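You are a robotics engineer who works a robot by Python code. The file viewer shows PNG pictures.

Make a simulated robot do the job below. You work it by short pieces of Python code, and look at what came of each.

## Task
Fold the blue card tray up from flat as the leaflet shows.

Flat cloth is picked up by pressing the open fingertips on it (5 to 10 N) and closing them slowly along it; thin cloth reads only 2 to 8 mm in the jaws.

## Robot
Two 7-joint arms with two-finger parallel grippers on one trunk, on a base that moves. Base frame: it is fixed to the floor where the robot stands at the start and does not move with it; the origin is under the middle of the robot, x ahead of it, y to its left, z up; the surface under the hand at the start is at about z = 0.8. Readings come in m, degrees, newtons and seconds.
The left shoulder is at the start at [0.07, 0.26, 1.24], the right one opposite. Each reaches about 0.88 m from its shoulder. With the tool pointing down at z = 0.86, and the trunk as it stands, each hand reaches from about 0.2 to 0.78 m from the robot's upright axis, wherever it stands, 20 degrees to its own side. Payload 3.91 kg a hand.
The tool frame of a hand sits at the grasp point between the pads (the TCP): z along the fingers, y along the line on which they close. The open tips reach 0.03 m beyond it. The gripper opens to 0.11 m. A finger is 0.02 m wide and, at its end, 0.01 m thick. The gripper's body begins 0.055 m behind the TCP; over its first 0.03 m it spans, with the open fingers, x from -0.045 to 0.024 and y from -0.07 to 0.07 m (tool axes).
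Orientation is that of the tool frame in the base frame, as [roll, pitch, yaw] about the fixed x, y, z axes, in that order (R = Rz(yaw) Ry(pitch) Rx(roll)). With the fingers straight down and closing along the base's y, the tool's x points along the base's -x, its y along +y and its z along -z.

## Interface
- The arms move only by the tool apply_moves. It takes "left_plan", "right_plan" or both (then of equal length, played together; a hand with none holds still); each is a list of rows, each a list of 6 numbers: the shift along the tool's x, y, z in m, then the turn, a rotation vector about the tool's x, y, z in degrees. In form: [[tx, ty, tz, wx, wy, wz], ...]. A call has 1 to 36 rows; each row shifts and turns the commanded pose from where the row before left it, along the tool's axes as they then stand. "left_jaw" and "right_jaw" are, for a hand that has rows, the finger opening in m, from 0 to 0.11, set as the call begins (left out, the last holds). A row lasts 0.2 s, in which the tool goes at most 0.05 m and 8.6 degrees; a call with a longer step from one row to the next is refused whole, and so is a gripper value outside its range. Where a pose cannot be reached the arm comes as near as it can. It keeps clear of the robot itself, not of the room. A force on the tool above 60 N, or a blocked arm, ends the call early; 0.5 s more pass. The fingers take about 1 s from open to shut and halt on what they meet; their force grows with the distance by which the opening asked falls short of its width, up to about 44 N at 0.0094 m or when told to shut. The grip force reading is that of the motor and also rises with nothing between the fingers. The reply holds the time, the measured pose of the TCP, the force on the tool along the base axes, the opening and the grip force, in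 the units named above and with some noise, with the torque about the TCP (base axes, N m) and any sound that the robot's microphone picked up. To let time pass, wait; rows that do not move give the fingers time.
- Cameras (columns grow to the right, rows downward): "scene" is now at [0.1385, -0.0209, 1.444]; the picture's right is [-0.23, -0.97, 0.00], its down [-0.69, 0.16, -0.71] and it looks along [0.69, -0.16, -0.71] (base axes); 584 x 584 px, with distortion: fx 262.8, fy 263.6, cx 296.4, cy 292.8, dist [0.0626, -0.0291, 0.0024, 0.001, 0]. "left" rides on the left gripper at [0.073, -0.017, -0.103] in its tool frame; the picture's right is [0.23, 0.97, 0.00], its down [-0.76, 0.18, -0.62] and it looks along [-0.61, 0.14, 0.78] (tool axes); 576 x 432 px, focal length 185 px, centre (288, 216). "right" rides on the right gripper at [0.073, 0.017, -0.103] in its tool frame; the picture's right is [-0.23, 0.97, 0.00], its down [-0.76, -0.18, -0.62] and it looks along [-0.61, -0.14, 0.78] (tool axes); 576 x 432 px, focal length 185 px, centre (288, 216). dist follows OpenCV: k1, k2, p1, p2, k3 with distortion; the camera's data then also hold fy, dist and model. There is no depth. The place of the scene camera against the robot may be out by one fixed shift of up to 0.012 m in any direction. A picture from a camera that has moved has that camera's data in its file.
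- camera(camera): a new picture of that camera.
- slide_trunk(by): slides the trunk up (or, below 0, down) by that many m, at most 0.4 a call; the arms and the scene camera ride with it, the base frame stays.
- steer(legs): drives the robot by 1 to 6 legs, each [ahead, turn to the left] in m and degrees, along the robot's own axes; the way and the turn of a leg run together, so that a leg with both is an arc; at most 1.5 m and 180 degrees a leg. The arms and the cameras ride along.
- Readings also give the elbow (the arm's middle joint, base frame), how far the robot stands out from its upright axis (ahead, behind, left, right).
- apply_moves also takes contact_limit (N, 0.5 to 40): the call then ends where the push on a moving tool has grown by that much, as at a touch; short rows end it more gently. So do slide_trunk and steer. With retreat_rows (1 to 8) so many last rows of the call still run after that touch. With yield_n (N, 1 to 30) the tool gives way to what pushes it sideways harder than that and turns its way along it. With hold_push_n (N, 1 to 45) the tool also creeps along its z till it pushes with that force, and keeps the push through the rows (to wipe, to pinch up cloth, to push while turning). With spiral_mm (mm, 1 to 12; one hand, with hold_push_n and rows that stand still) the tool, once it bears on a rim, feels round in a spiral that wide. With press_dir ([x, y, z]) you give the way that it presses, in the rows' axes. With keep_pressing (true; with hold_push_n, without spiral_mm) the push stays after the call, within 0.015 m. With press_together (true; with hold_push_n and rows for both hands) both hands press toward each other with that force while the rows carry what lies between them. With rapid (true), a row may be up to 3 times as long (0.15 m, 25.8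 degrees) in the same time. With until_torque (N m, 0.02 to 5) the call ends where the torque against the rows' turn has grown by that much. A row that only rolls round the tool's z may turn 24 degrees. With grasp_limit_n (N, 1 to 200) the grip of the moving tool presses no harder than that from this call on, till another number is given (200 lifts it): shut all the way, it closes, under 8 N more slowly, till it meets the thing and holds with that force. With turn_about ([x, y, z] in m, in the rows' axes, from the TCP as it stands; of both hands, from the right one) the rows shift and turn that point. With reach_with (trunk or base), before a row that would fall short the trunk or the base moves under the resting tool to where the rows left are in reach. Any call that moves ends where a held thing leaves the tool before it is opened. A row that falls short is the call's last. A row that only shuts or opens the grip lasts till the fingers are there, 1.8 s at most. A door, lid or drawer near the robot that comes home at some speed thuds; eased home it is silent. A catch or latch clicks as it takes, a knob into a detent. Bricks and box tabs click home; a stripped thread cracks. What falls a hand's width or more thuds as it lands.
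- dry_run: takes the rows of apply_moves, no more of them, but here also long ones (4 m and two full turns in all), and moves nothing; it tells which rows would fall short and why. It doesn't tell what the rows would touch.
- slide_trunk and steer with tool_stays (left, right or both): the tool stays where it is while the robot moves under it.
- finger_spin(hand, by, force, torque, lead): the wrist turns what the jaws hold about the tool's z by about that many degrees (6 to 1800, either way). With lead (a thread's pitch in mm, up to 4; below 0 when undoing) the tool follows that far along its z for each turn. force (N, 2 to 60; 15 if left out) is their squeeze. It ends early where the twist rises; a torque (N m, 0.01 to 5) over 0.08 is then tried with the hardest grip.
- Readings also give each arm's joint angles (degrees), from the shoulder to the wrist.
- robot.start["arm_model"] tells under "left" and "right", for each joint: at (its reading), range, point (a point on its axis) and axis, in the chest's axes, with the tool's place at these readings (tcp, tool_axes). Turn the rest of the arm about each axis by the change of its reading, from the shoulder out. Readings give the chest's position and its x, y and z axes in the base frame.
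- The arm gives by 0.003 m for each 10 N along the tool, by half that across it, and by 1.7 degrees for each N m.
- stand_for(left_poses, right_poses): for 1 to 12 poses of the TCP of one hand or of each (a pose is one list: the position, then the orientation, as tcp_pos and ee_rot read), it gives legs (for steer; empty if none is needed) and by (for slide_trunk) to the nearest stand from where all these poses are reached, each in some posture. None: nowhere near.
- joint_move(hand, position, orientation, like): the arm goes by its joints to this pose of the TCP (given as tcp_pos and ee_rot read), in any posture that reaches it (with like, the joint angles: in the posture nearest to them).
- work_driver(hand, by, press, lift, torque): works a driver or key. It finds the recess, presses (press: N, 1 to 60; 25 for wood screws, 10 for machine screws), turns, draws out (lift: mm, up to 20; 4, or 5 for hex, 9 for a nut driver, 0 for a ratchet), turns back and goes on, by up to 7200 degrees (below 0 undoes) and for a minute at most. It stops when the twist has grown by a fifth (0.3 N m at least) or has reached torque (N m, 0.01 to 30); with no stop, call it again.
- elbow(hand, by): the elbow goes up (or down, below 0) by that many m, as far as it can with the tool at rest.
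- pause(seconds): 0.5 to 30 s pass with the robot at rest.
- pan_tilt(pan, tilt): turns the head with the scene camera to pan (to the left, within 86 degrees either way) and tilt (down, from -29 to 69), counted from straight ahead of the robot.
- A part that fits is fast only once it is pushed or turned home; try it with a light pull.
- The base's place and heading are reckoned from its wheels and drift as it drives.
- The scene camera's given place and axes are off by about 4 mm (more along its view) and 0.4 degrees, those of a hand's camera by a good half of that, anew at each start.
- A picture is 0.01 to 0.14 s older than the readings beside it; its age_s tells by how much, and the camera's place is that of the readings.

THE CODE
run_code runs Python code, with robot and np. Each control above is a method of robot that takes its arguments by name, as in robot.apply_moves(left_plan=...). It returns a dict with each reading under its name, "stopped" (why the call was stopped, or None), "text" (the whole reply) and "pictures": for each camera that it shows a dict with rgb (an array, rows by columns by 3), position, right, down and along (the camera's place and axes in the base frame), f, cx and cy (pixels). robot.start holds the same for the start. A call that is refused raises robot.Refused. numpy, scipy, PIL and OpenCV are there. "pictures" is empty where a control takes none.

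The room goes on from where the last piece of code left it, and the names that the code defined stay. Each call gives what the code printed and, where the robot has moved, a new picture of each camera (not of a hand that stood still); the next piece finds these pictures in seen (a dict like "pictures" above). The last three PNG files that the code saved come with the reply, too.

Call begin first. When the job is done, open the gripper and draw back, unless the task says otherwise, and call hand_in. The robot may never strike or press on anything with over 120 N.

Request:
begin()

```text
The code runs in /workdir/runs/start0.
time: 0.0
left_tcp_pos: [0.6121, 0.151, 1.1154]
left_ee_rot: [179.9, 0.1, 180.0]
left_contact_force: [0.4, 0.2, 0.0]
left_moment: [-0.03, 0.01, -0.02]
left_finger_gap: 0.1098
left_grasp_force: 0.0
left_joint angles: [113.8, 10.2, -110.9, 68.7, -83.7, 27.7, 145.8]
left_elbow: [0.4188, 0.299, 1.3839]
right_tcp_pos: [0.5468, -0.3175, 1.0806]
right_ee_rot: [180.0, 0.0, -180.0]
right_contact_force: [-0.8, -0.9, 0.3]
right_moment: [-0.01, 0.0, -0.03]
right_finger_gap: 0.11
right_grasp_force: 0.0
right_joint angles: [113.8, 38.1, -109.9, 95.0, -83.6, 18.0, 144.6]
right_elbow: [0.3633, -0.4713, 1.3567]
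trunk travel left (down, up): [-0.75, 0.19]
robot x, y, heading: [-0.0011, -0.002, 0.3]
stands out: [0.665, 0.284, 0.379, 0.55]
chest position: [0.0005, 0.0008, 1.2407]
chest axes: [[1.0, 0.0, -0.0002], [0.0, 1.0, 0.0001], [0.0002, -0.0001, 1.0]]
head pan, tilt: [-13.3, 45.0]
at 0 s; pictures: scene, right, left
```

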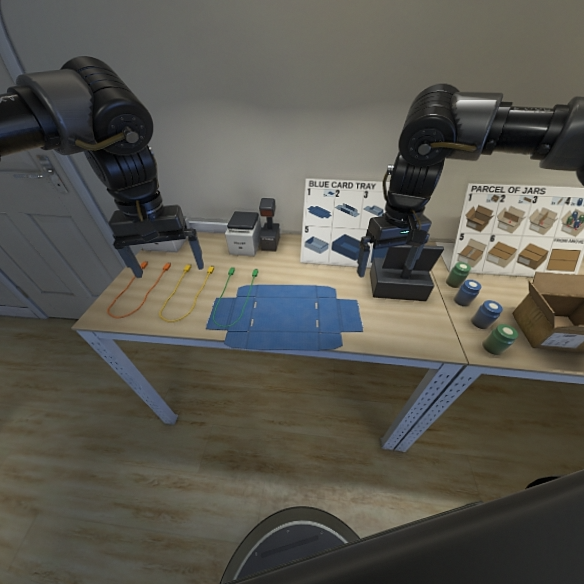

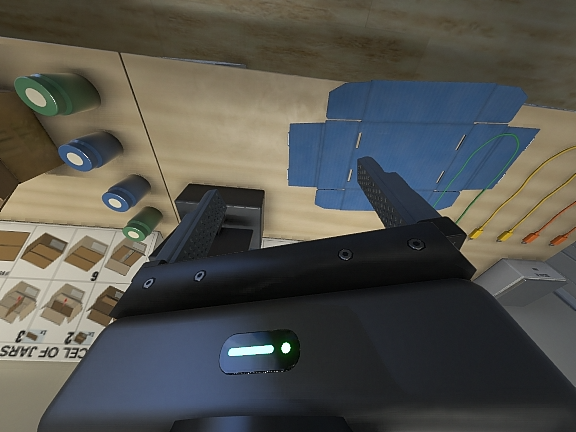

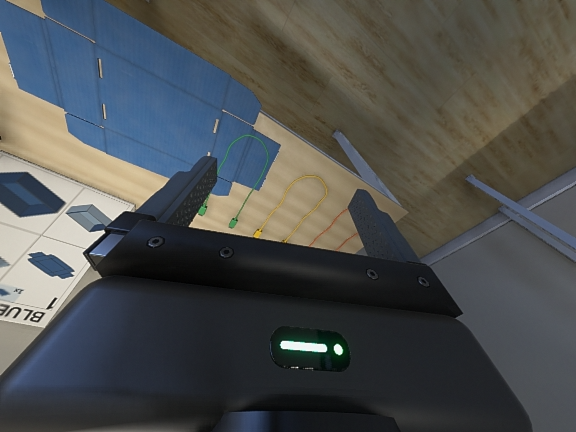

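```python
from PIL import Image
import cv2, json
print(robot.start.keys())
P=robot.start['pictures']
for k,v in P.items():
    print(k,{a:(b if a!='rgb' else b.shape) for a,b in v.items()})
def crop(p,box,s,name):
    im=Image.fromarray(p['rgb']).crop(box)
    im=im.resize((int(im.width*s),int(im.height*s)),Image.LANCZOS); im.save(name)
crop(P['scene'],(190,160,400,370),5,'a.png')
crop(P['left'],(0,0,330,330),3,'b.png')
print(robot.start['arm_model'])
```

```text
dict_keys(['stopped', 'text', 'time', 'left_tcp_pos', 'left_ee_rot', 'left_contact_force', 'left_moment', 'left_finger_gap', 'left_grasp_force', 'left_joint angles', 'left_elbow', 'right_tcp_pos', 'right_ee_rot', 'right_contact_force', 'right_moment', 'right_finger_gap', 'right_grasp_force', 'right_joint angles', 'right_elbow', 'trunk travel left (down, up)', 'robot x, y, heading', 'stands out', 'chest position', 'chest axes', 'head pan, tilt', 'pictures', 'arm_model'])
scene {'position': array([ 0.1385, -0.0209,  1.444 ]), 'right': array([-0.2295, -0.9733,  0.    ]), 'down': array([-0.6884,  0.1624, -0.7069]), 'along': array([ 0.688 , -0.1622, -0.7073]), 'f': 262.8, 'cx': 296.4, 'cy': 292.8, 'fy': 263.6, 'dist': array([ 0.0626, -0.0291,  0.0024,  0.001 ,  0.    ]), 'model': 'radial', 'age_s': 0.121, 'rgb': (584, 584, 3)}
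right {'position': array([ 0.4745, -0.302 ,  1.1814]), 'right': array([ 2.275e-01,  9.738e-01, -3.000e-04]), 'down': array([ 0.7625, -0.178 ,  0.6219]), 'along': array([ 0.6056, -0.1417, -0.7831]), 'f': 185.1, 'cx': 288.0, 'cy': 216.0, 'age_s': 0.125, 'rgb': (432, 576, 3)}
left {'position': array([0.5396, 0.1328, 1.2179]), 'right': array([-0.2287,  0.9734,  0.    ]), 'down': array([0.7614, 0.1789, 0.6232]), 'along': array([ 0.6066,  0.1425, -0.7821]), 'f': 185.1, 'cx': 288.0, 'cy': 216.0, 'age_s': 0.097, 'rgb': (432, 576, 3)}
{'left': {'at': [113.79, 10.18, -110.89, 68.72, -83.65, 27.66, 145.75], 'range': [[-66.0, 170.0], [-23.0, 147.0], [-147.0, 147.0], [2.0, 144.0], [-84.0, 84.0], [-115.0, 115.0], [-172.0, 172.0]], 'point': [[0.0697, 0.1879, 0.0001], [0.0697, 0.2603, 0.0001], [0.172, 0.2803, 0.0452], [0.4197, 0.2987, 0.1423], [0.582, 0.1302, 0.134], [0.6118, 0.1504, 0.0654], [0.6118, 0.1504, 0.0104]], 'axis': [[0.0, -1.0, 0.0001], [-0.4036, 0.0001, 0.915], [-0.9005, -0.1768, -0.3972], [0.3194, 0.3509, -0.8803], [-0.732, -0.4985, -0.4643], [-0.5628, 0.8266, -0.0002], [-0.0002, 0.0001, 1.0]], 'slides': [False, False, False, False, False, False, False], 'tcp': [0.6118, 0.1504, -0.1246], 'tool_axes': [[-1.0, 0.0, -0.0002], [0.0, 1.0, -0.0001], [0.0002, -0.0001, -1.0]]}, 'right': {'at': [113.77, 38.1, -109.95, 94.95, -83.65, 18.01, 144.61], 'range': [[-66.0, 170.0], [-23.0, 147.0], [-147.0, 147.0], [2.0, 144.0], [-84.0, 84.0], [-115.0, 115.0], [-172.0, 172.0]], 'point': [[0.0697, -0.1877, 0.0001], [0.0697, -0.26, 0.0001], [0.1515, -0.3301, 0.0361], [0.363, -0.4706, 0.1178], [0.5271, -0.3043, 0.1029], [0.5466, -0.3182, 0.0292], [0.5466, -0.3182, -0.0258]], 'axis': [[0.0, -1.0, 0.0001], [0.4032, -0.0001, -0.9151], [0.7201, -0.617, 0.3173], [-0.1864, 0.2686, 0.9451], [0.7751,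 -0.5508, 0.3094], [0.5793, 0.8151, -0.0003], [0.0, -0.0003, -1.0]], 'slides': [False, False, False, False, False, False, False], 'tcp': [0.5466, -0.3183, -0.1608], 'tool_axes': [[-1.0, 0.0003, 0.0], [0.0003, 1.0, -0.0003], [0.0, -0.0003, -1.0]]}}
at 0 s; pictures: a.png, b.png
```

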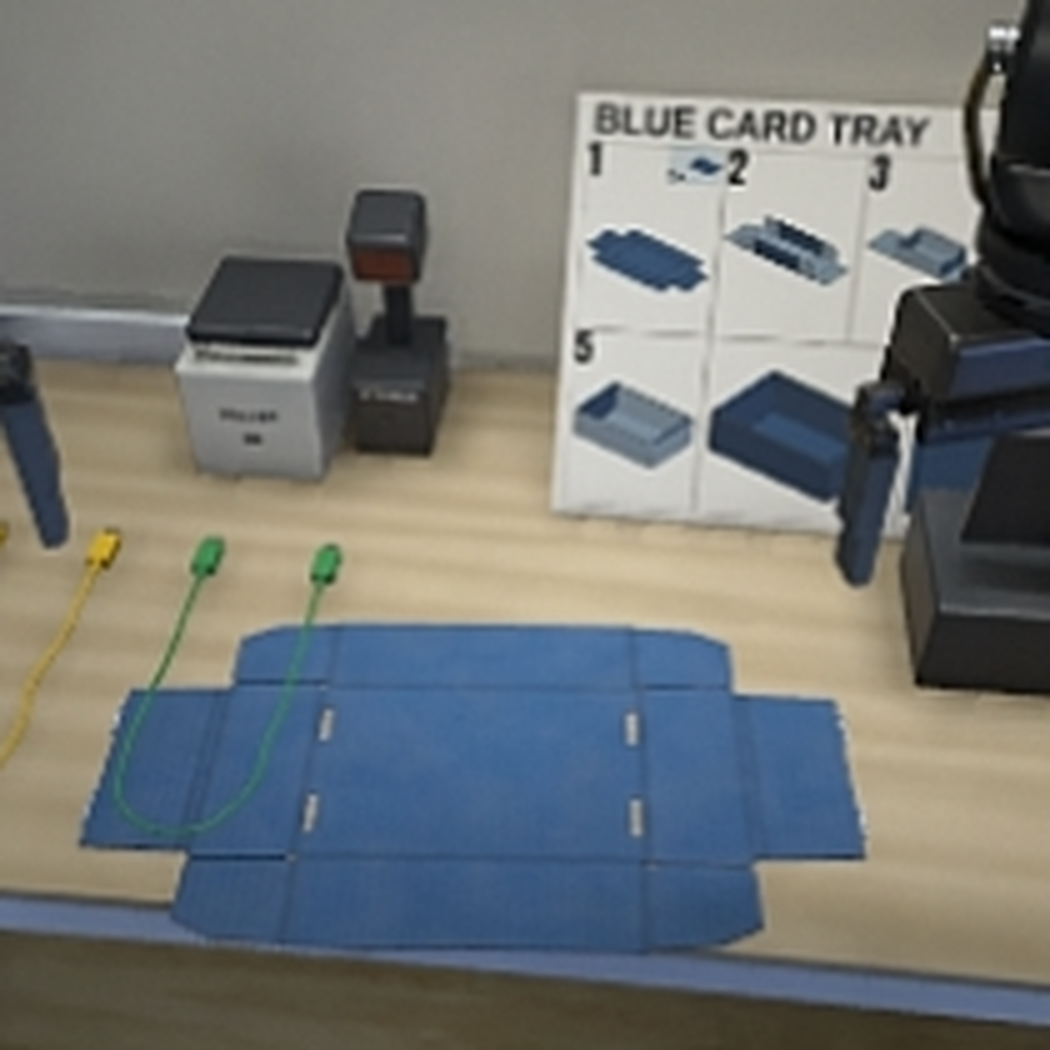

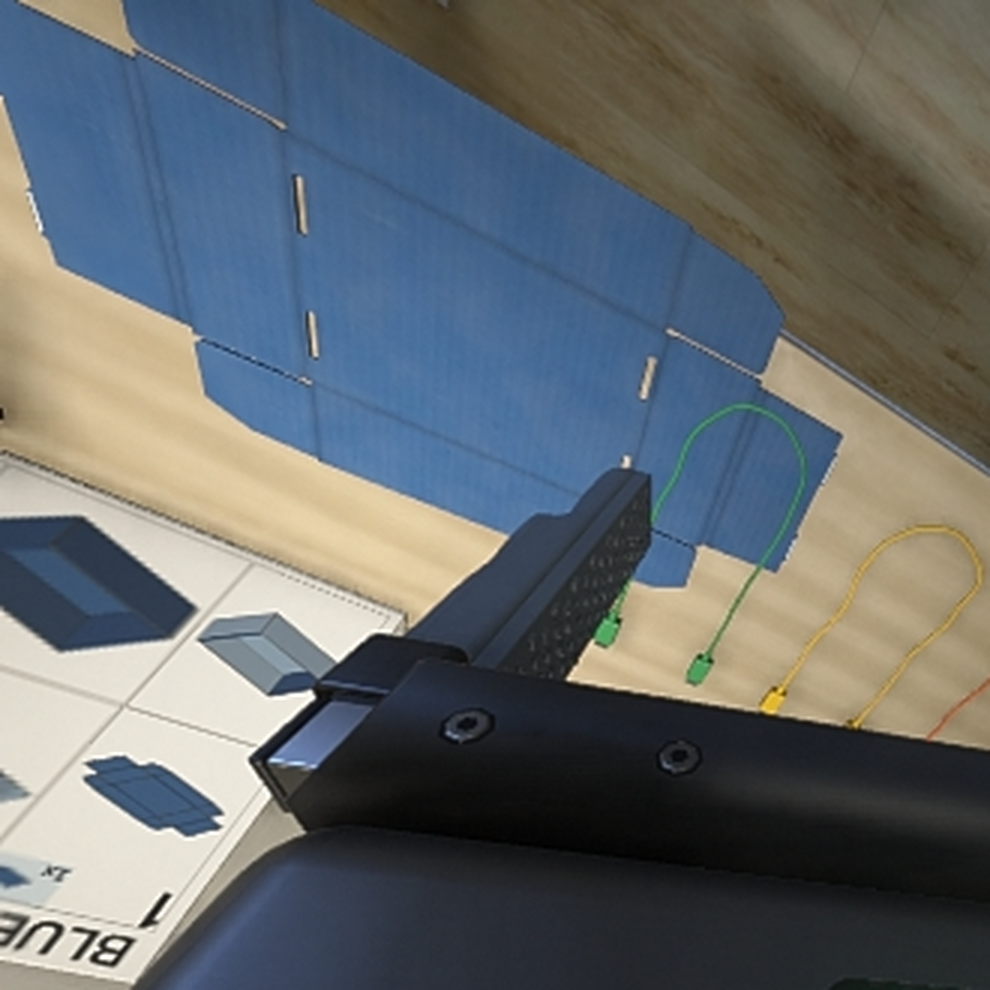

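```python
from scipy.spatial.transform import Rotation as Rot
def ray(p,u,v):
    if 'dist' in p:
        K=np.array([[p['f'],0,p['cx']],[0,p.get('fy',p['f']),p['cy']],[0,0,1.]])
        x,y=cv2.undistortPoints(np.array([[[u,v]]],float),K,np.array(p['dist'],float))[0,0]
    else:
        x=(u-p['cx'])/p['f']; y=(v-p['cy'])/p['f']
    d=np.array(p['along'])+x*np.array(p['right'])+y*np.array(p['down'])
    return np.array(p['position']),d/np.linalg.norm(d)
def onz(p,u,v,z=0.8):
    o,d=ray(p,u,v); return o+d*(z-o[2])/d[2]
def proj(p,X):
    X=np.atleast_2d(np.array(X,float))-np.array(p['position'])
    c=np.stack([X@np.array(p['right']),X@np.array(p['down']),X@np.array(p['along'])],1)
    K=np.array([[p['f'],0,p['cx']],[0,p.get('fy',p['f']),p['cy']],[0,0,1.]])
    d=np.array(p.get('dist',[0,0,0,0,0]),float)
    return cv2.projectPoints(c,np.zeros(3),np.zeros(3),K,d)[0][:,0]
def tri(obs):
    A=np.zeros((3,3));b=np.zeros(3)
    for p,u,v in obs:
        o,d=ray(p,u,v);M=np.eye(3)-np.outer(d,d);A+=M;b+=M@o
    X=np.linalg.solve(A,b)
    return X,[np.linalg.norm(np.cross(X-ray(p,u,v)[0],ray(p,u,v)[1])) for p,u,v in obs]
def ortho(p,xr,yr,z=0.8,s=0.0005,name=None,grid=0.05):
    xs=np.arange(xr[1],xr[0],-s); ys=np.arange(yr[1],yr[0],-s)
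    Y,X=np.meshgrid(ys,xs)
    pts=np.stack([X.ravel(),Y.ravel(),np.full(X.size,z)],1)-np.array(p['position'])
    c=np.stack([pts@np.array(p['right']),pts@np.array(p['down']),pts@np.array(p['along'])],1)
    x=c[:,0]/c[:,2];y=c[:,1]/c[:,2]
    if 'dist' in p:
        k1,k2,p1,p2,k3=p['dist'];r2=x*x+y*y;f=1+k1*r2+k2*r2*r2
        x,y=x*f+2*p1*x*y+p2*(r2+2*x*x),y*f+p1*(r2+2*y*y)+2*p2*x*y
    u=(x*p['f']+p['cx']).reshape(X.shape).astype(np.float32);v=(y*p.get('fy',p['f'])+p['cy']).reshape(X.shape).astype(np.float32)
    u[(c[:,2]<0.01).reshape(X.shape)]=-10
    im=cv2.remap(p['rgb'],u,v,cv2.INTER_CUBIC)
    if grid:
        for gx in np.arange(np.ceil(xr[0]/grid)*grid,xr[1],grid):
            r=int(round((xr[1]-gx)/s)); 
            im[r:r+1,::6]=(255,255,0); cv2.putText(im,'%.2f'%gx,(2,r-2),0,0.4,(255,0,0),1)
        for gy in np.arange(np.ceil(yr[0]/grid)*grid,yr[1],grid):
            r=int(round((yr[1]-gy)/s)); 
            im[::6,r:r+1]=(255,255,0); cv2.putText(im,'%.2f'%gy,(r+2,12),0,0.4,(255,0,0),1)
    if name: Image.fromarray(im).save(name)
    return im
ortho(P['scene'],(0.4,0.95),(-0.5,0.3),name='a.png',s=0.0007)
ortho(P['left'],(0.4,0.95),(-0.5,0.3),name='b.png',s=0.0007)
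ortho(P['right'],(0.4,0.95),(-0.5,0.3),name='c.png',s=0.0007);
```

```text
at 0 s; pictures: a.png, b.png, c.png
```

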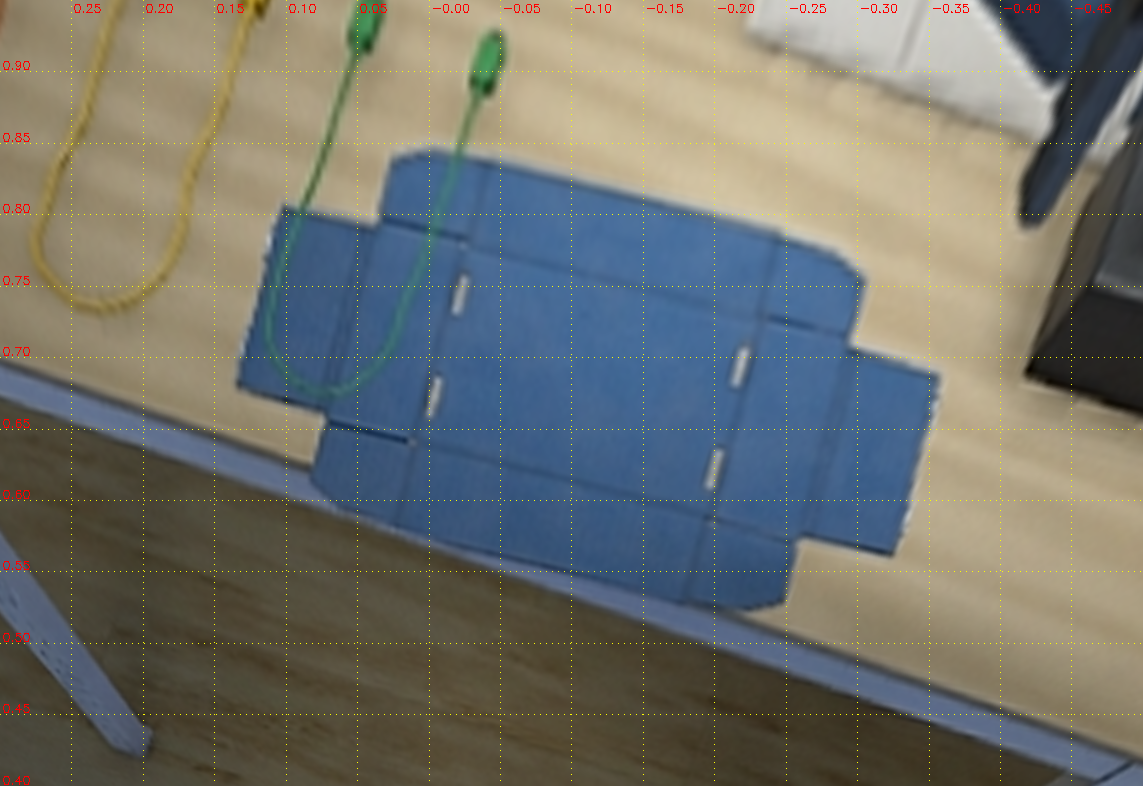

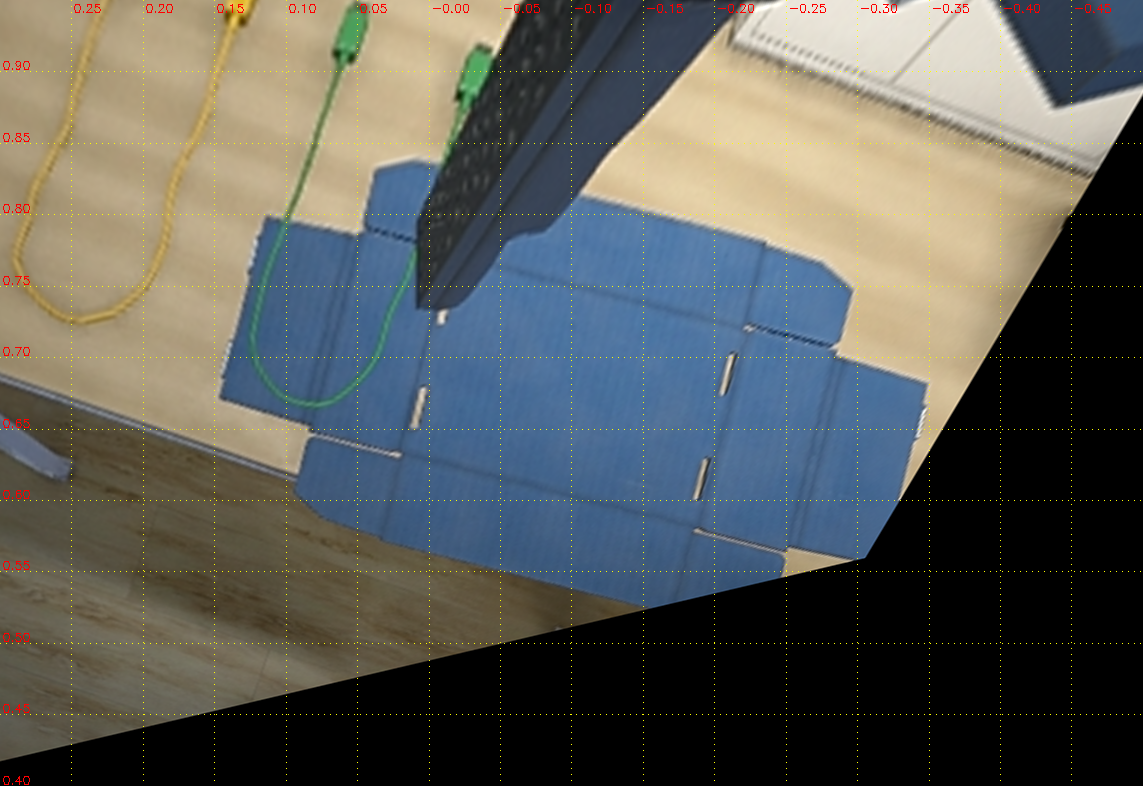

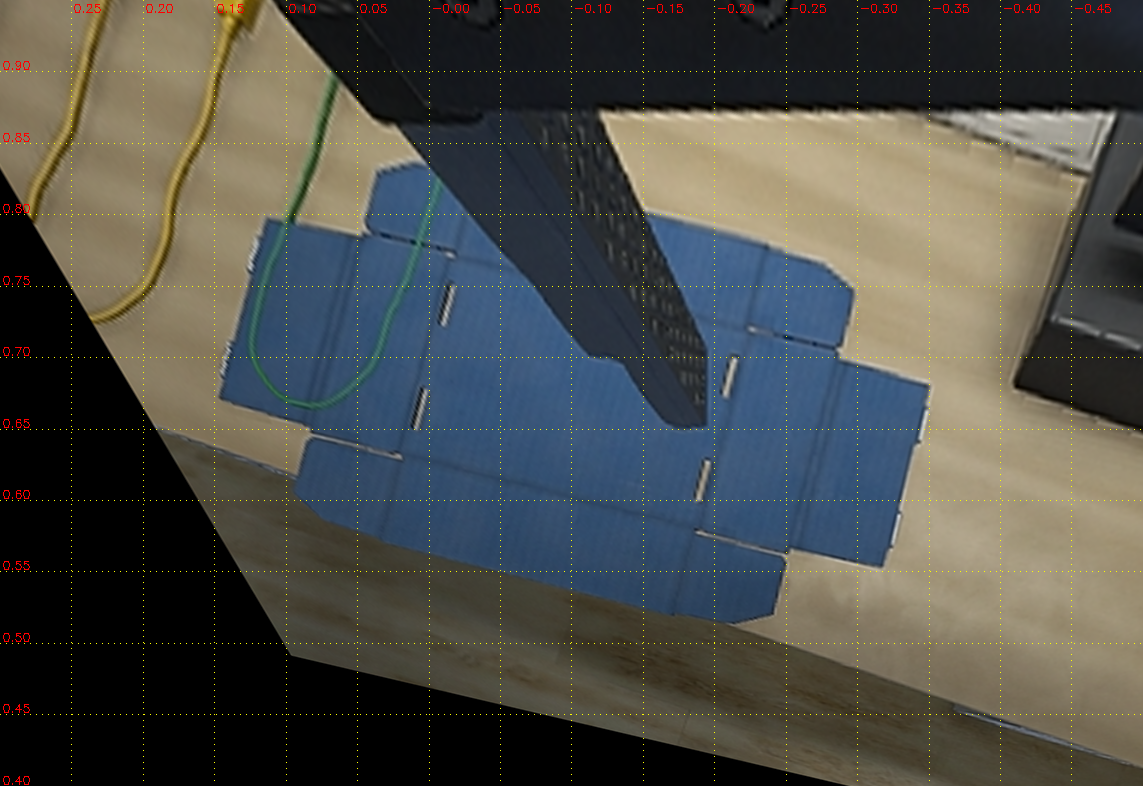

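```python
S={k:v for k,v in robot.start.items()}
def upd(r):
    for k,v in r.items():
        if k!='pictures': S[k]=v
    return r
def Rm(e): return Rot.from_euler('xyz',e,degrees=True).as_matrix()
def Eu(R): return Rot.from_matrix(R).as_euler('xyz',degrees=True)
def pose(h): return np.array(S[h+'_tcp_pos'],float),Rm(S[h+'_ee_rot'])
def frame(z,y):
    z=np.array(z,float);z/=np.linalg.norm(z);y=np.array(y,float);y-=z*(y@z);y/=np.linalg.norm(y)
    return np.stack([np.cross(y,z),y,z],1)
def seg(p0,R0,p1,R1,n):
    rv=Rot.from_matrix(R0.T@R1).as_rotvec()
    return [(p0+(p1-p0)*(i/n),R0@Rot.from_rotvec(rv*i/n).as_matrix()) for i in range(1,n+1)]
def nsteps(p0,R0,p1,R1,v=0.03,w=7):
    a=np.degrees(Rot.from_matrix(R0.T@R1).magnitude())
    return int(max(1,np.ceil(np.linalg.norm(p1-p0)/v),np.ceil(a/w)))
def torows(p0,R0,poses):
    rows=[]
    for p,R in poses:
        rows.append(list(R0.T@(p-p0))+list(Rot.from_matrix(R0.T@R).as_rotvec(degrees=True)))
        p0,R0=p,R
    return [[float(x) for x in r] for r in rows]
def brief(r,hs=('left','right')):
    print('t',r.get('time'),'stopped:',r.get('stopped'))
    for h in hs:
        if h+'_tcp_pos' in r: print(' ',h,r[h+'_tcp_pos'],r[h+'_ee_rot'],'F',r[h+'_contact_force'],'M',r[h+'_moment'],'gap',r[h+'_finger_gap'],r[h+'_grasp_force'])
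    for l in r['text'].split('\n'):
        if any(w in l.lower() for w in ('sound','heard','click','thud','short','crack')): print('  !',l)
def path(h,wps,v=0.03,w=7):
    p0,R0=pose(h);out=[]
    for p,R in wps:
        p=np.array(p,float); R=R0 if R is None else R
        out+=seg(p0,R0,p,R,nsteps(p0,R0,p,R,v,w));p0,R0=p,R
    return out
def go(h,wps,jaw=None,v=0.03,w=7,quiet=False,hold=0,**kw):
    p0,R0=pose(h)
    rows=torows(p0,R0,path(h,wps,v,w))+[[0.]*6]*hold
    while rows:
        a={h+'_plan':rows[:36]};rows=rows[36:]
        if jaw is not None:a[h+'_jaw']=jaw
        r=upd(robot.apply_moves(**a,**kw))
        if r['stopped']: break
    if not quiet: brief(r,(h,))
    return r
def dry(h,wps):
    p0,R0=pose(h)
    rows=torows(p0,R0,[(np.array(p,float),R) for p,R in wps])
    print(robot.dry_run(**{h+'_plan':rows})['text'])
Rl=frame([0.75,-0.25,-0.45],[0.3,0.95,0])
print(Eu(Rl))
dry('right',[([0.72,-0.30,1.08],Rl)])
```

```text
[-179.20969058   60.34793337  162.47443163]
every row is in reach
at 0 s; pictures: scene
```

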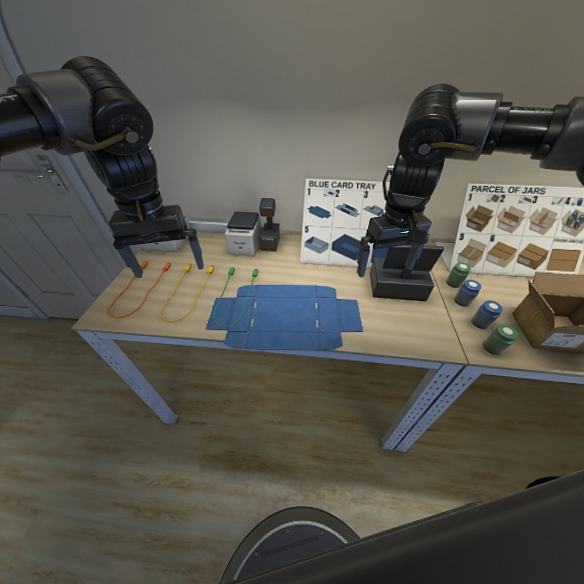

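```python
Rl=frame([0.70,-0.22,-0.62],[0.3,0.95,0])
r=go('right',[([0.76,-0.30,1.02],Rl)])
p=robot.camera(camera='right')['pictures']['right']
im=Image.fromarray(p['rgb']).rotate(180); im=im.resize((1152,864),Image.LANCZOS); im.save('a.png')
```

```text
t 2.1 stopped: None
  right [0.7603, -0.3, 1.0159] [179.8, 49.9, 162.5] F [0.7, -0.7, -0.7] M [0.0, -0.02, -0.02] gap 0.11 0.1
at 2 s; pictures: scene, right, a.png
```

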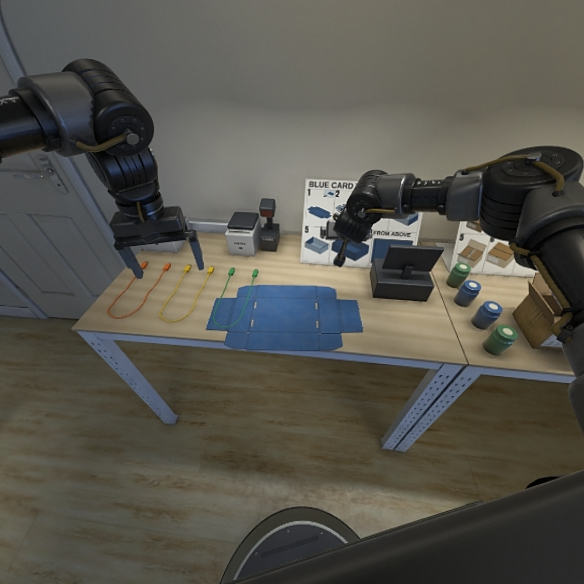

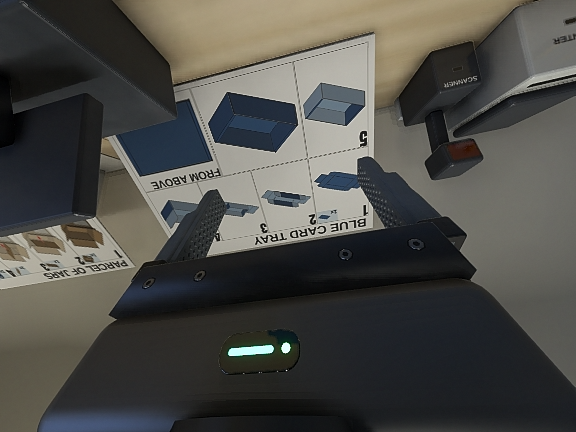

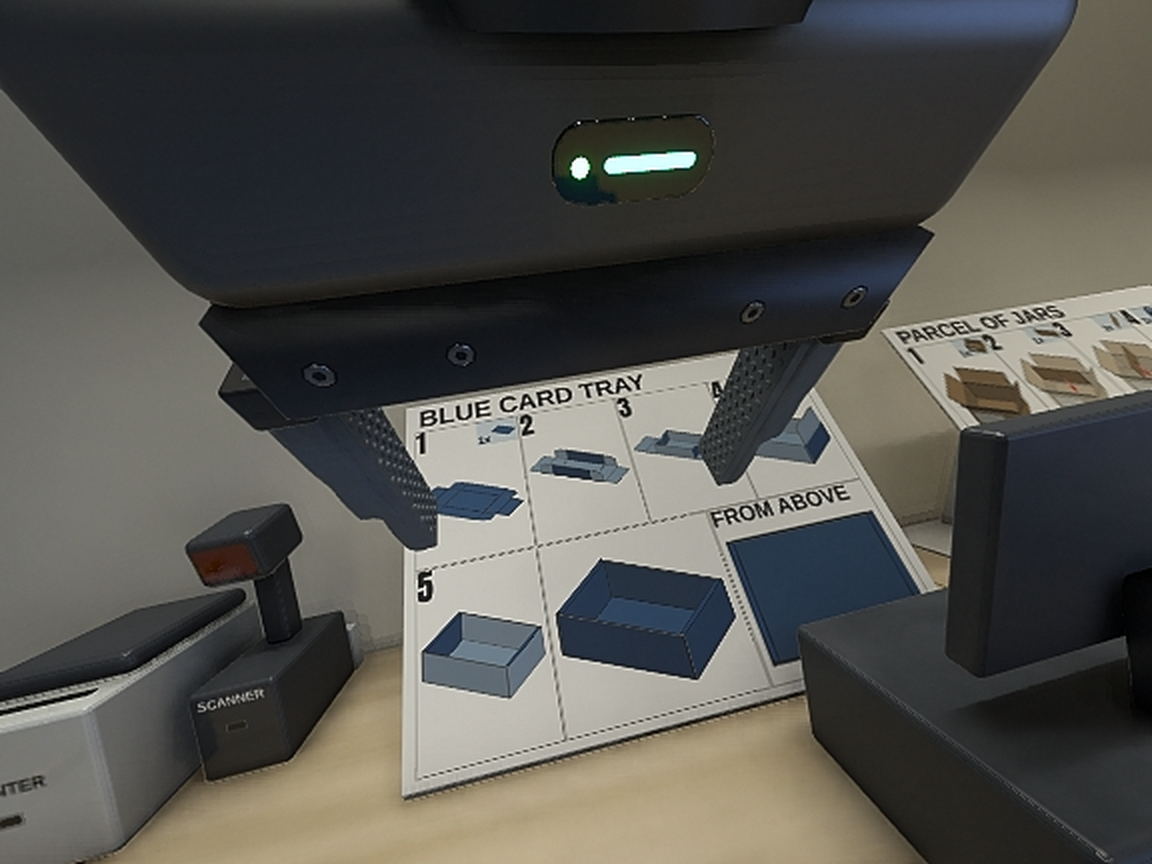

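```python
pr=seen['right'];ps=seen['scene']
print(tri([(pr,373,228),(ps,305.5,179)]))
print(tri([(pr,375,33),(ps,300.5,262)]))
print(tri([(pr,104,138),(ps,417,246)]))
print(tri([(pr,88,93),(ps,390,247)]))
print(tri([(pr,176,118),(ps,371,262)]))
```

```text
(array([ 1.04921881, -0.26493692,  1.06667706]), [np.float64(0.0037850828682072317), np.float64(0.0037850828682073267)])
(array([ 0.88967526, -0.21397137,  0.8307863 ]), [np.float64(0.0012743431713211932), np.float64(0.001274343171321027)])
(array([ 0.80437587, -0.62213909,  0.8619767 ]), [np.float64(0.026934441686612808), np.float64(0.026934441686612767)])
(array([ 0.72319882, -0.44274887,  0.93382141]), [np.float64(0.037276559283217284), np.float64(0.037276559283217)])
(array([ 0.79088625, -0.442284  ,  0.87334036]), [np.float64(0.005324692713518006), np.float64(0.005324692713517882)])
at 2 s; pictures: none, as the robot has not moved
```

```python
Rd=frame([0,0,-1],[0,1,0])
r=go('right',[([0.52,-0.30,1.12],Rd)])
r=go('left',[([0.52,0.25,1.12],Rd)])
r=upd(robot.steer(legs=[[0,20],[0.19,0],[0,-39]]))
print(r['text'])
r=upd(robot.pan_tilt(pan=0,tilt=52))
```

```text
t 4.4 stopped: None
  right [0.5202, -0.3016, 1.123] [180.0, 0.4, 179.9] F [0.1, -0.1, -0.7] M [0.01, -0.02, 0.02] gap 0.11 0.0
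t 5.9 stopped: None
  left [0.5172, 0.251, 1.1207] [180.0, 0.2, 180.0] F [-0.5, -0.5, 0.0] M [0.01, -0.01, 0.05] gap 0.1098 0.0
time: 10.8
left_tcp_pos: [0.75, 0.1294, 1.1208]
left_ee_rot: [-179.9, 0.0, 160.7]
left_contact_force: [-0.6, 0.7, 0.1]
left_moment: [0.04, 0.02, 0.01]
left_finger_gap: 0.1098
left_grasp_force: 0.1
left_joint angles: [126.3, 30.1, -120.5, 104.7, -71.8, 27.2, 160.5]
left_elbow: [0.6517, 0.349, 1.4289]
right_tcp_pos: [0.5696, -0.391, 1.1226]
right_ee_rot: [180.0, 0.1, 160.6]
right_contact_force: [0.2, -0.4, 0.1]
right_moment: [0.02, 0.01, 0.02]
right_finger_gap: 0.11
right_grasp_force: 0.0
right_joint angles: [127.1, 35.7, -121.9, 103.4, -74.9, 26.5, 153.1]
right_elbow: [0.3476, -0.4812, 1.4207]
trunk travel left (down, up): [-0.75, 0.19]
robot x, y, heading: [0.1767, 0.0646, -19.4]
stands out: [0.571, 0.284, 0.503, 0.54]
chest position: [0.1781, 0.0633, 1.2392]
chest axes: [[0.9436, -0.3312, -0.0002], [0.3312, 0.9436, 0.0008], [-0.0001, -0.0008, 1.0]]
head pan, tilt: [-13.3, 45.0]
at 12 s; pictures: scene, right, left
```

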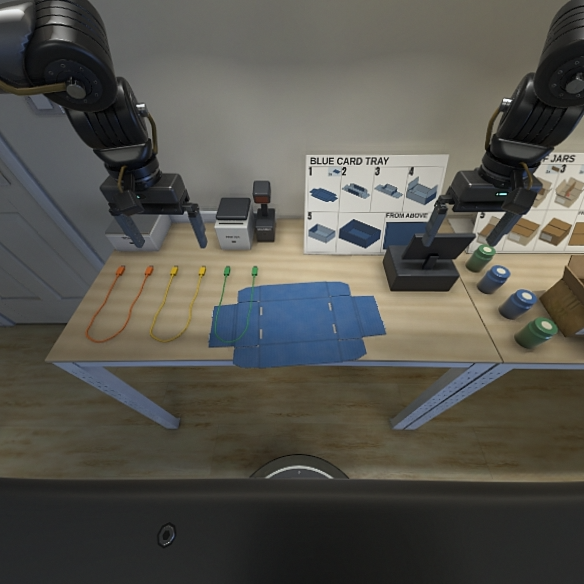

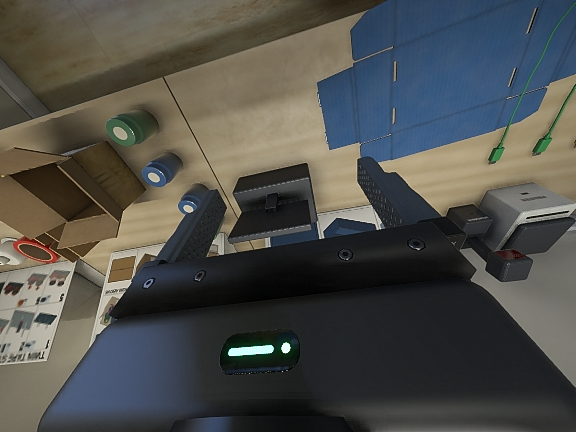

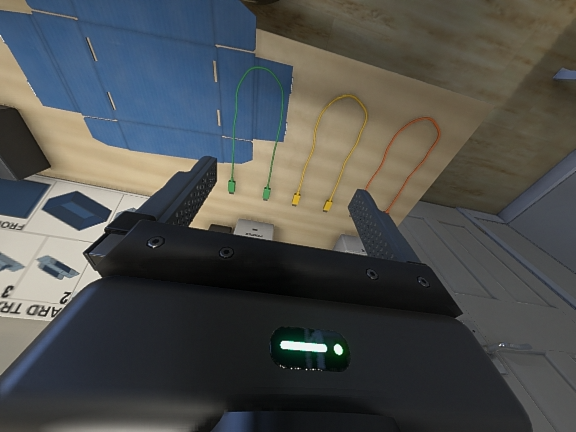

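```python
TO=np.array([0.1767,0.0646,0]);TR=Rot.from_euler('z',-19.2,degrees=True).as_matrix()
def w2t(p): return TR.T@(np.array(p,float)-TO)
def t2w(p): return TR@np.array(p,float)+TO
def pose(h): return w2t(S[h+'_tcp_pos']),TR.T@Rm(S[h+'_ee_rot'])
def force(h): return TR.T@np.array(S[h+'_contact_force'])
def T(p):
    q=dict(p);q['position']=w2t(p['position'])
    for k in('right','down','along'):q[k]=TR.T@np.array(p[k])
    return q
def cam(c):
    r=robot.camera(camera=c);return T(r['pictures'][c])
np.set_printoptions(precision=4,suppress=True,linewidth=160)
def brief(r,hs=('left','right')):
    print('t',r.get('time'),'stopped:',r.get('stopped'))
    for h in hs:
        p,R=pose(h)
        print(' ',h,p,'z',R[:,2].round(2),'y',R[:,1].round(2),'F',force(h).round(1),'M',(TR.T@np.array(S[h+'_moment'])).round(2),'gap',S[h+'_finger_gap'],S[h+'_grasp_force'],'J',np.round(S[h+'_joint angles']))
    for l in r['text'].split('\n'):
        if any(w in l.lower() for w in ('sound','heard','click','thud','short','crack')): print('  !',l)
def save(p,name,box=None,s=2,rot=0):
    im=Image.fromarray(p['rgb'])
    if box: im=im.crop(box)
    im=im.resize((int(im.width*s),int(im.height*s)),Image.LANCZOS)
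    if rot: im=im.rotate(rot,expand=True)
    im.save(name)
print(w2t([1.03,-0.26,1.06]),w2t([0.91,-0.21,0.8]))
ps=T(seen['scene'])
ortho(ps,(0.35,0.9),(-0.45,0.45),name='b.png',s=0.0008)
Rl=frame([0.85,0,-0.4],[0,1,0])
r=go('right',[([0.62,-0.2,1.12],Rl),([0.80,-0.18,1.07],Rl)])
p=cam('right');save(p,'a.png',(60,0,480,260),3,180)
```

```text
[ 0.9126 -0.0259  1.06  ] [ 0.7828 -0.0182  0.8   ]
t 14.8 stopped: None
  right [ 0.5931 -0.2307  1.1223] z [ 0.72  0.   -0.69] y [-0.  1.  0.] F [ 0.4 -0.4 -0.7] M [ 0.01 -0.03  0.04] gap 0.11 0.2 J [106.  37. -94. 121. -83. -32. 173.]
  ! right hand out of reach, approached as far as the arm can: row 8 (row 8: joint 5, 7 at its end (1 is at the shoulder); short by 0.011 m and 6.0 degrees)
at 15 s; pictures: scene, right, b.png, a.png
```

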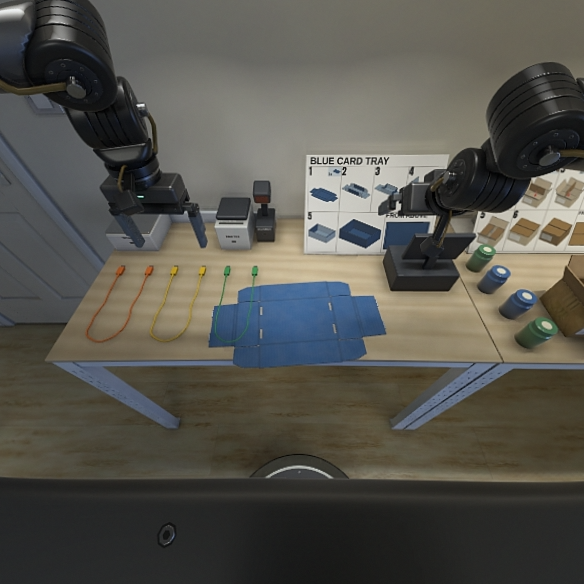

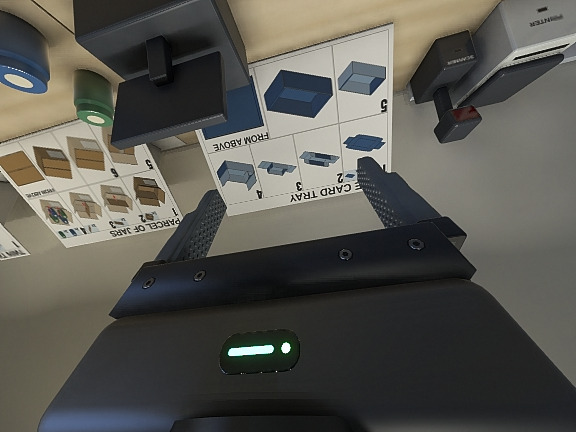

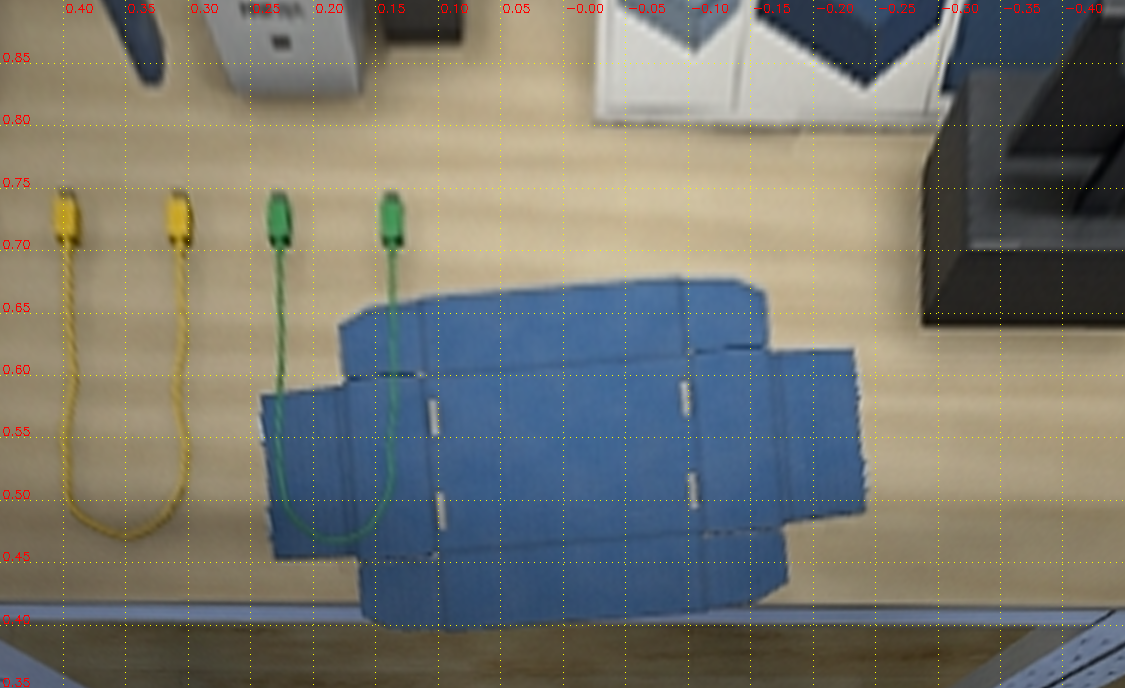

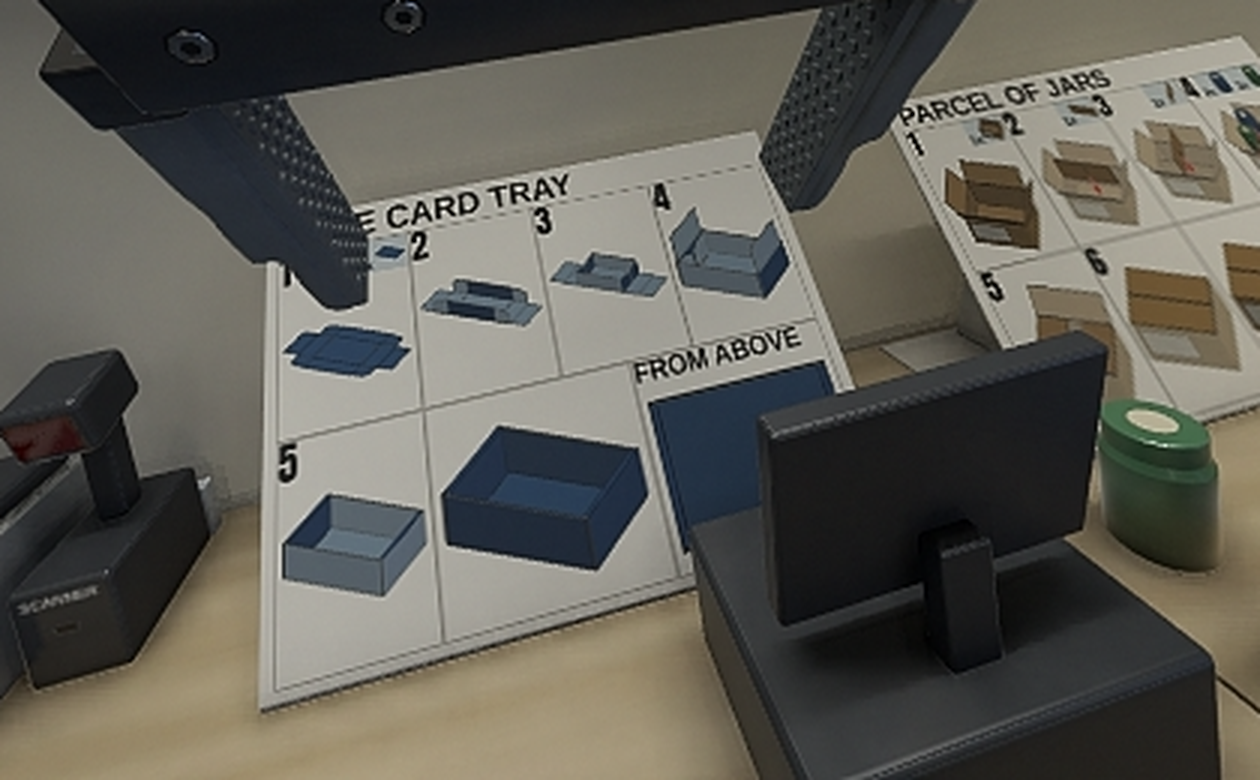

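```python
Rl=frame([0.75,0,-0.6],[0,1,0])
r=go('right',[([0.70,-0.22,1.10],None),([0.80,-0.21,1.06],Rl)])
p=cam('right');save(p,'a.png',(100,0,460,240),3.5,180)
```

```text
t 17.6 stopped: None
  right [ 0.8011 -0.2101  1.0589] z [ 0.78 -0.01 -0.63] y [ 0.01  1.   -0.  ] F [ 0.2 -0.   0.3] M [ 0.   -0.03 -0.01] gap 0.11 0.1 J [  95.   23. -102.   70.  -45.  -28.  130.]
at 18 s; pictures: scene, right, a.png
```

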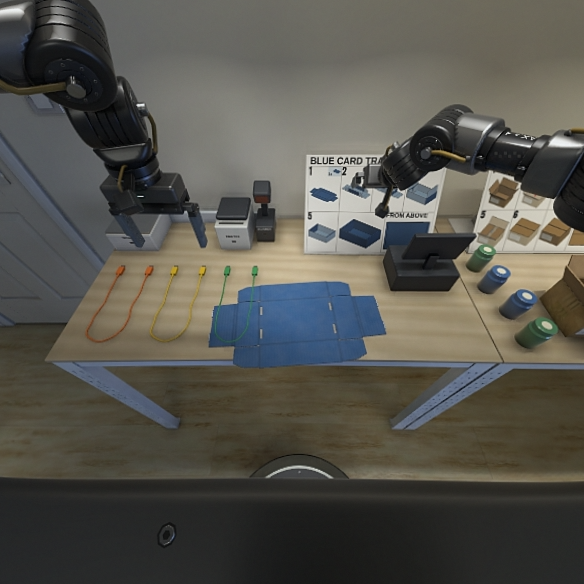

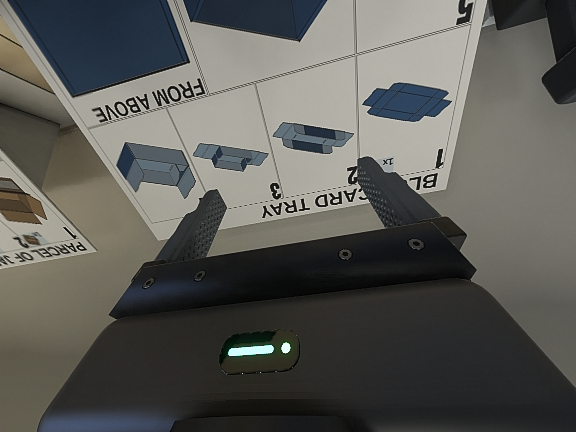

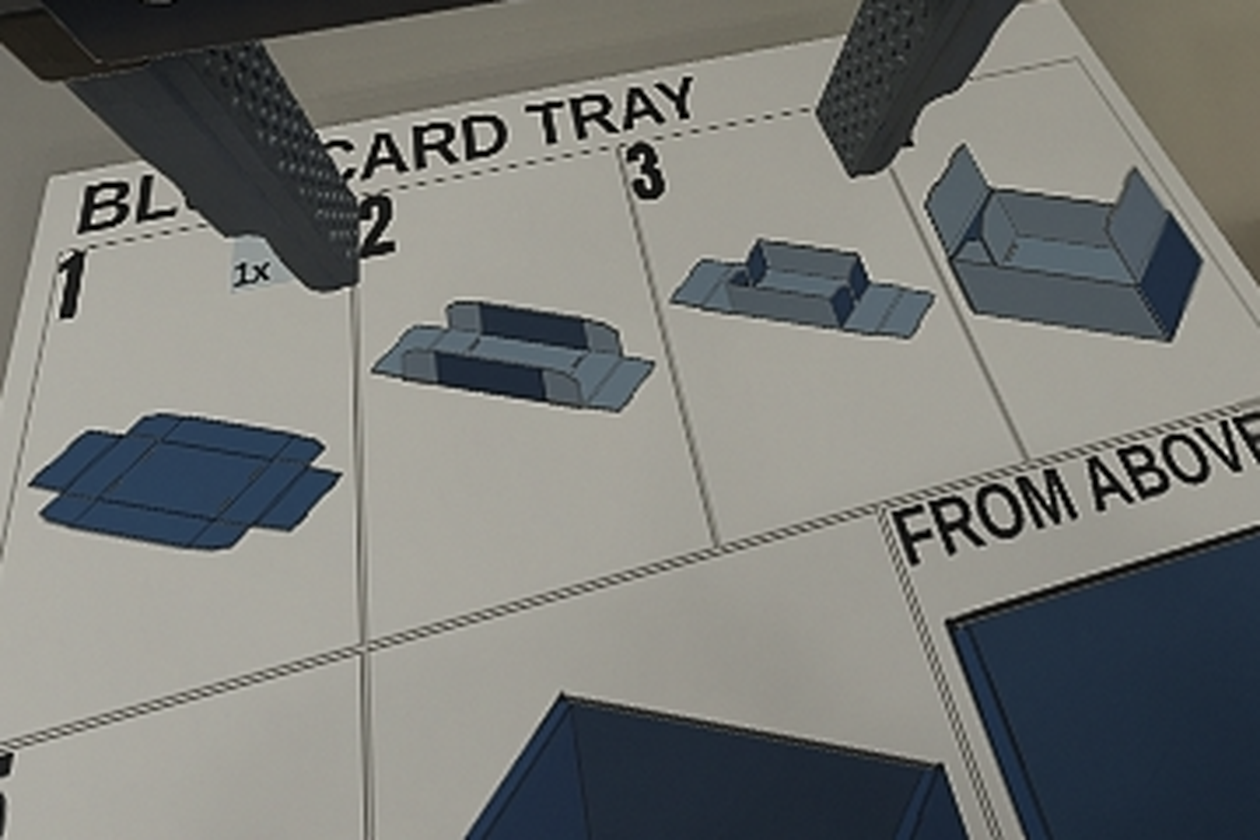

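```python
Rd=frame([0,0,-1],[0,1,0])
r=go('right',[([0.65,-0.22,1.10],frame([0.4,0,-0.9],[0,1,0])),([0.58,-0.13,1.0],Rd)])
r=go('left',[([0.58,0.17,1.0],Rd),([0.57,0.17,0.88],Rd)])
pl=cam('left');save(pl,'a.png',(0,0,576,260),2.4,180)
pr=cam('right');save(pr,'b.png',(0,0,576,260),2.4,180)
```

```text
t 20.5 stopped: None
  right [ 0.5782 -0.1307  0.9994] z [ 0.01  0.   -1.  ] y [-0.  1.  0.] F [0.1 0.7 1.1] M [-0.01 -0.03  0.04] gap 0.11 0.1 J [ 103.   13. -110.   83.  -75.   14.  160.]
t 23.2 stopped: None
  left [0.5706 0.1702 0.8795] z [-0. -0. -1.] y [ 0.  1. -0.] F [-0.3 -0.1 -0.1] M [0.02 0.01 0.04] gap 0.1098 0.0 J [  93.   16. -119.   83.  -63.    6.  157.]
at 23 s; pictures: scene, right, left, a.png, b.png
```

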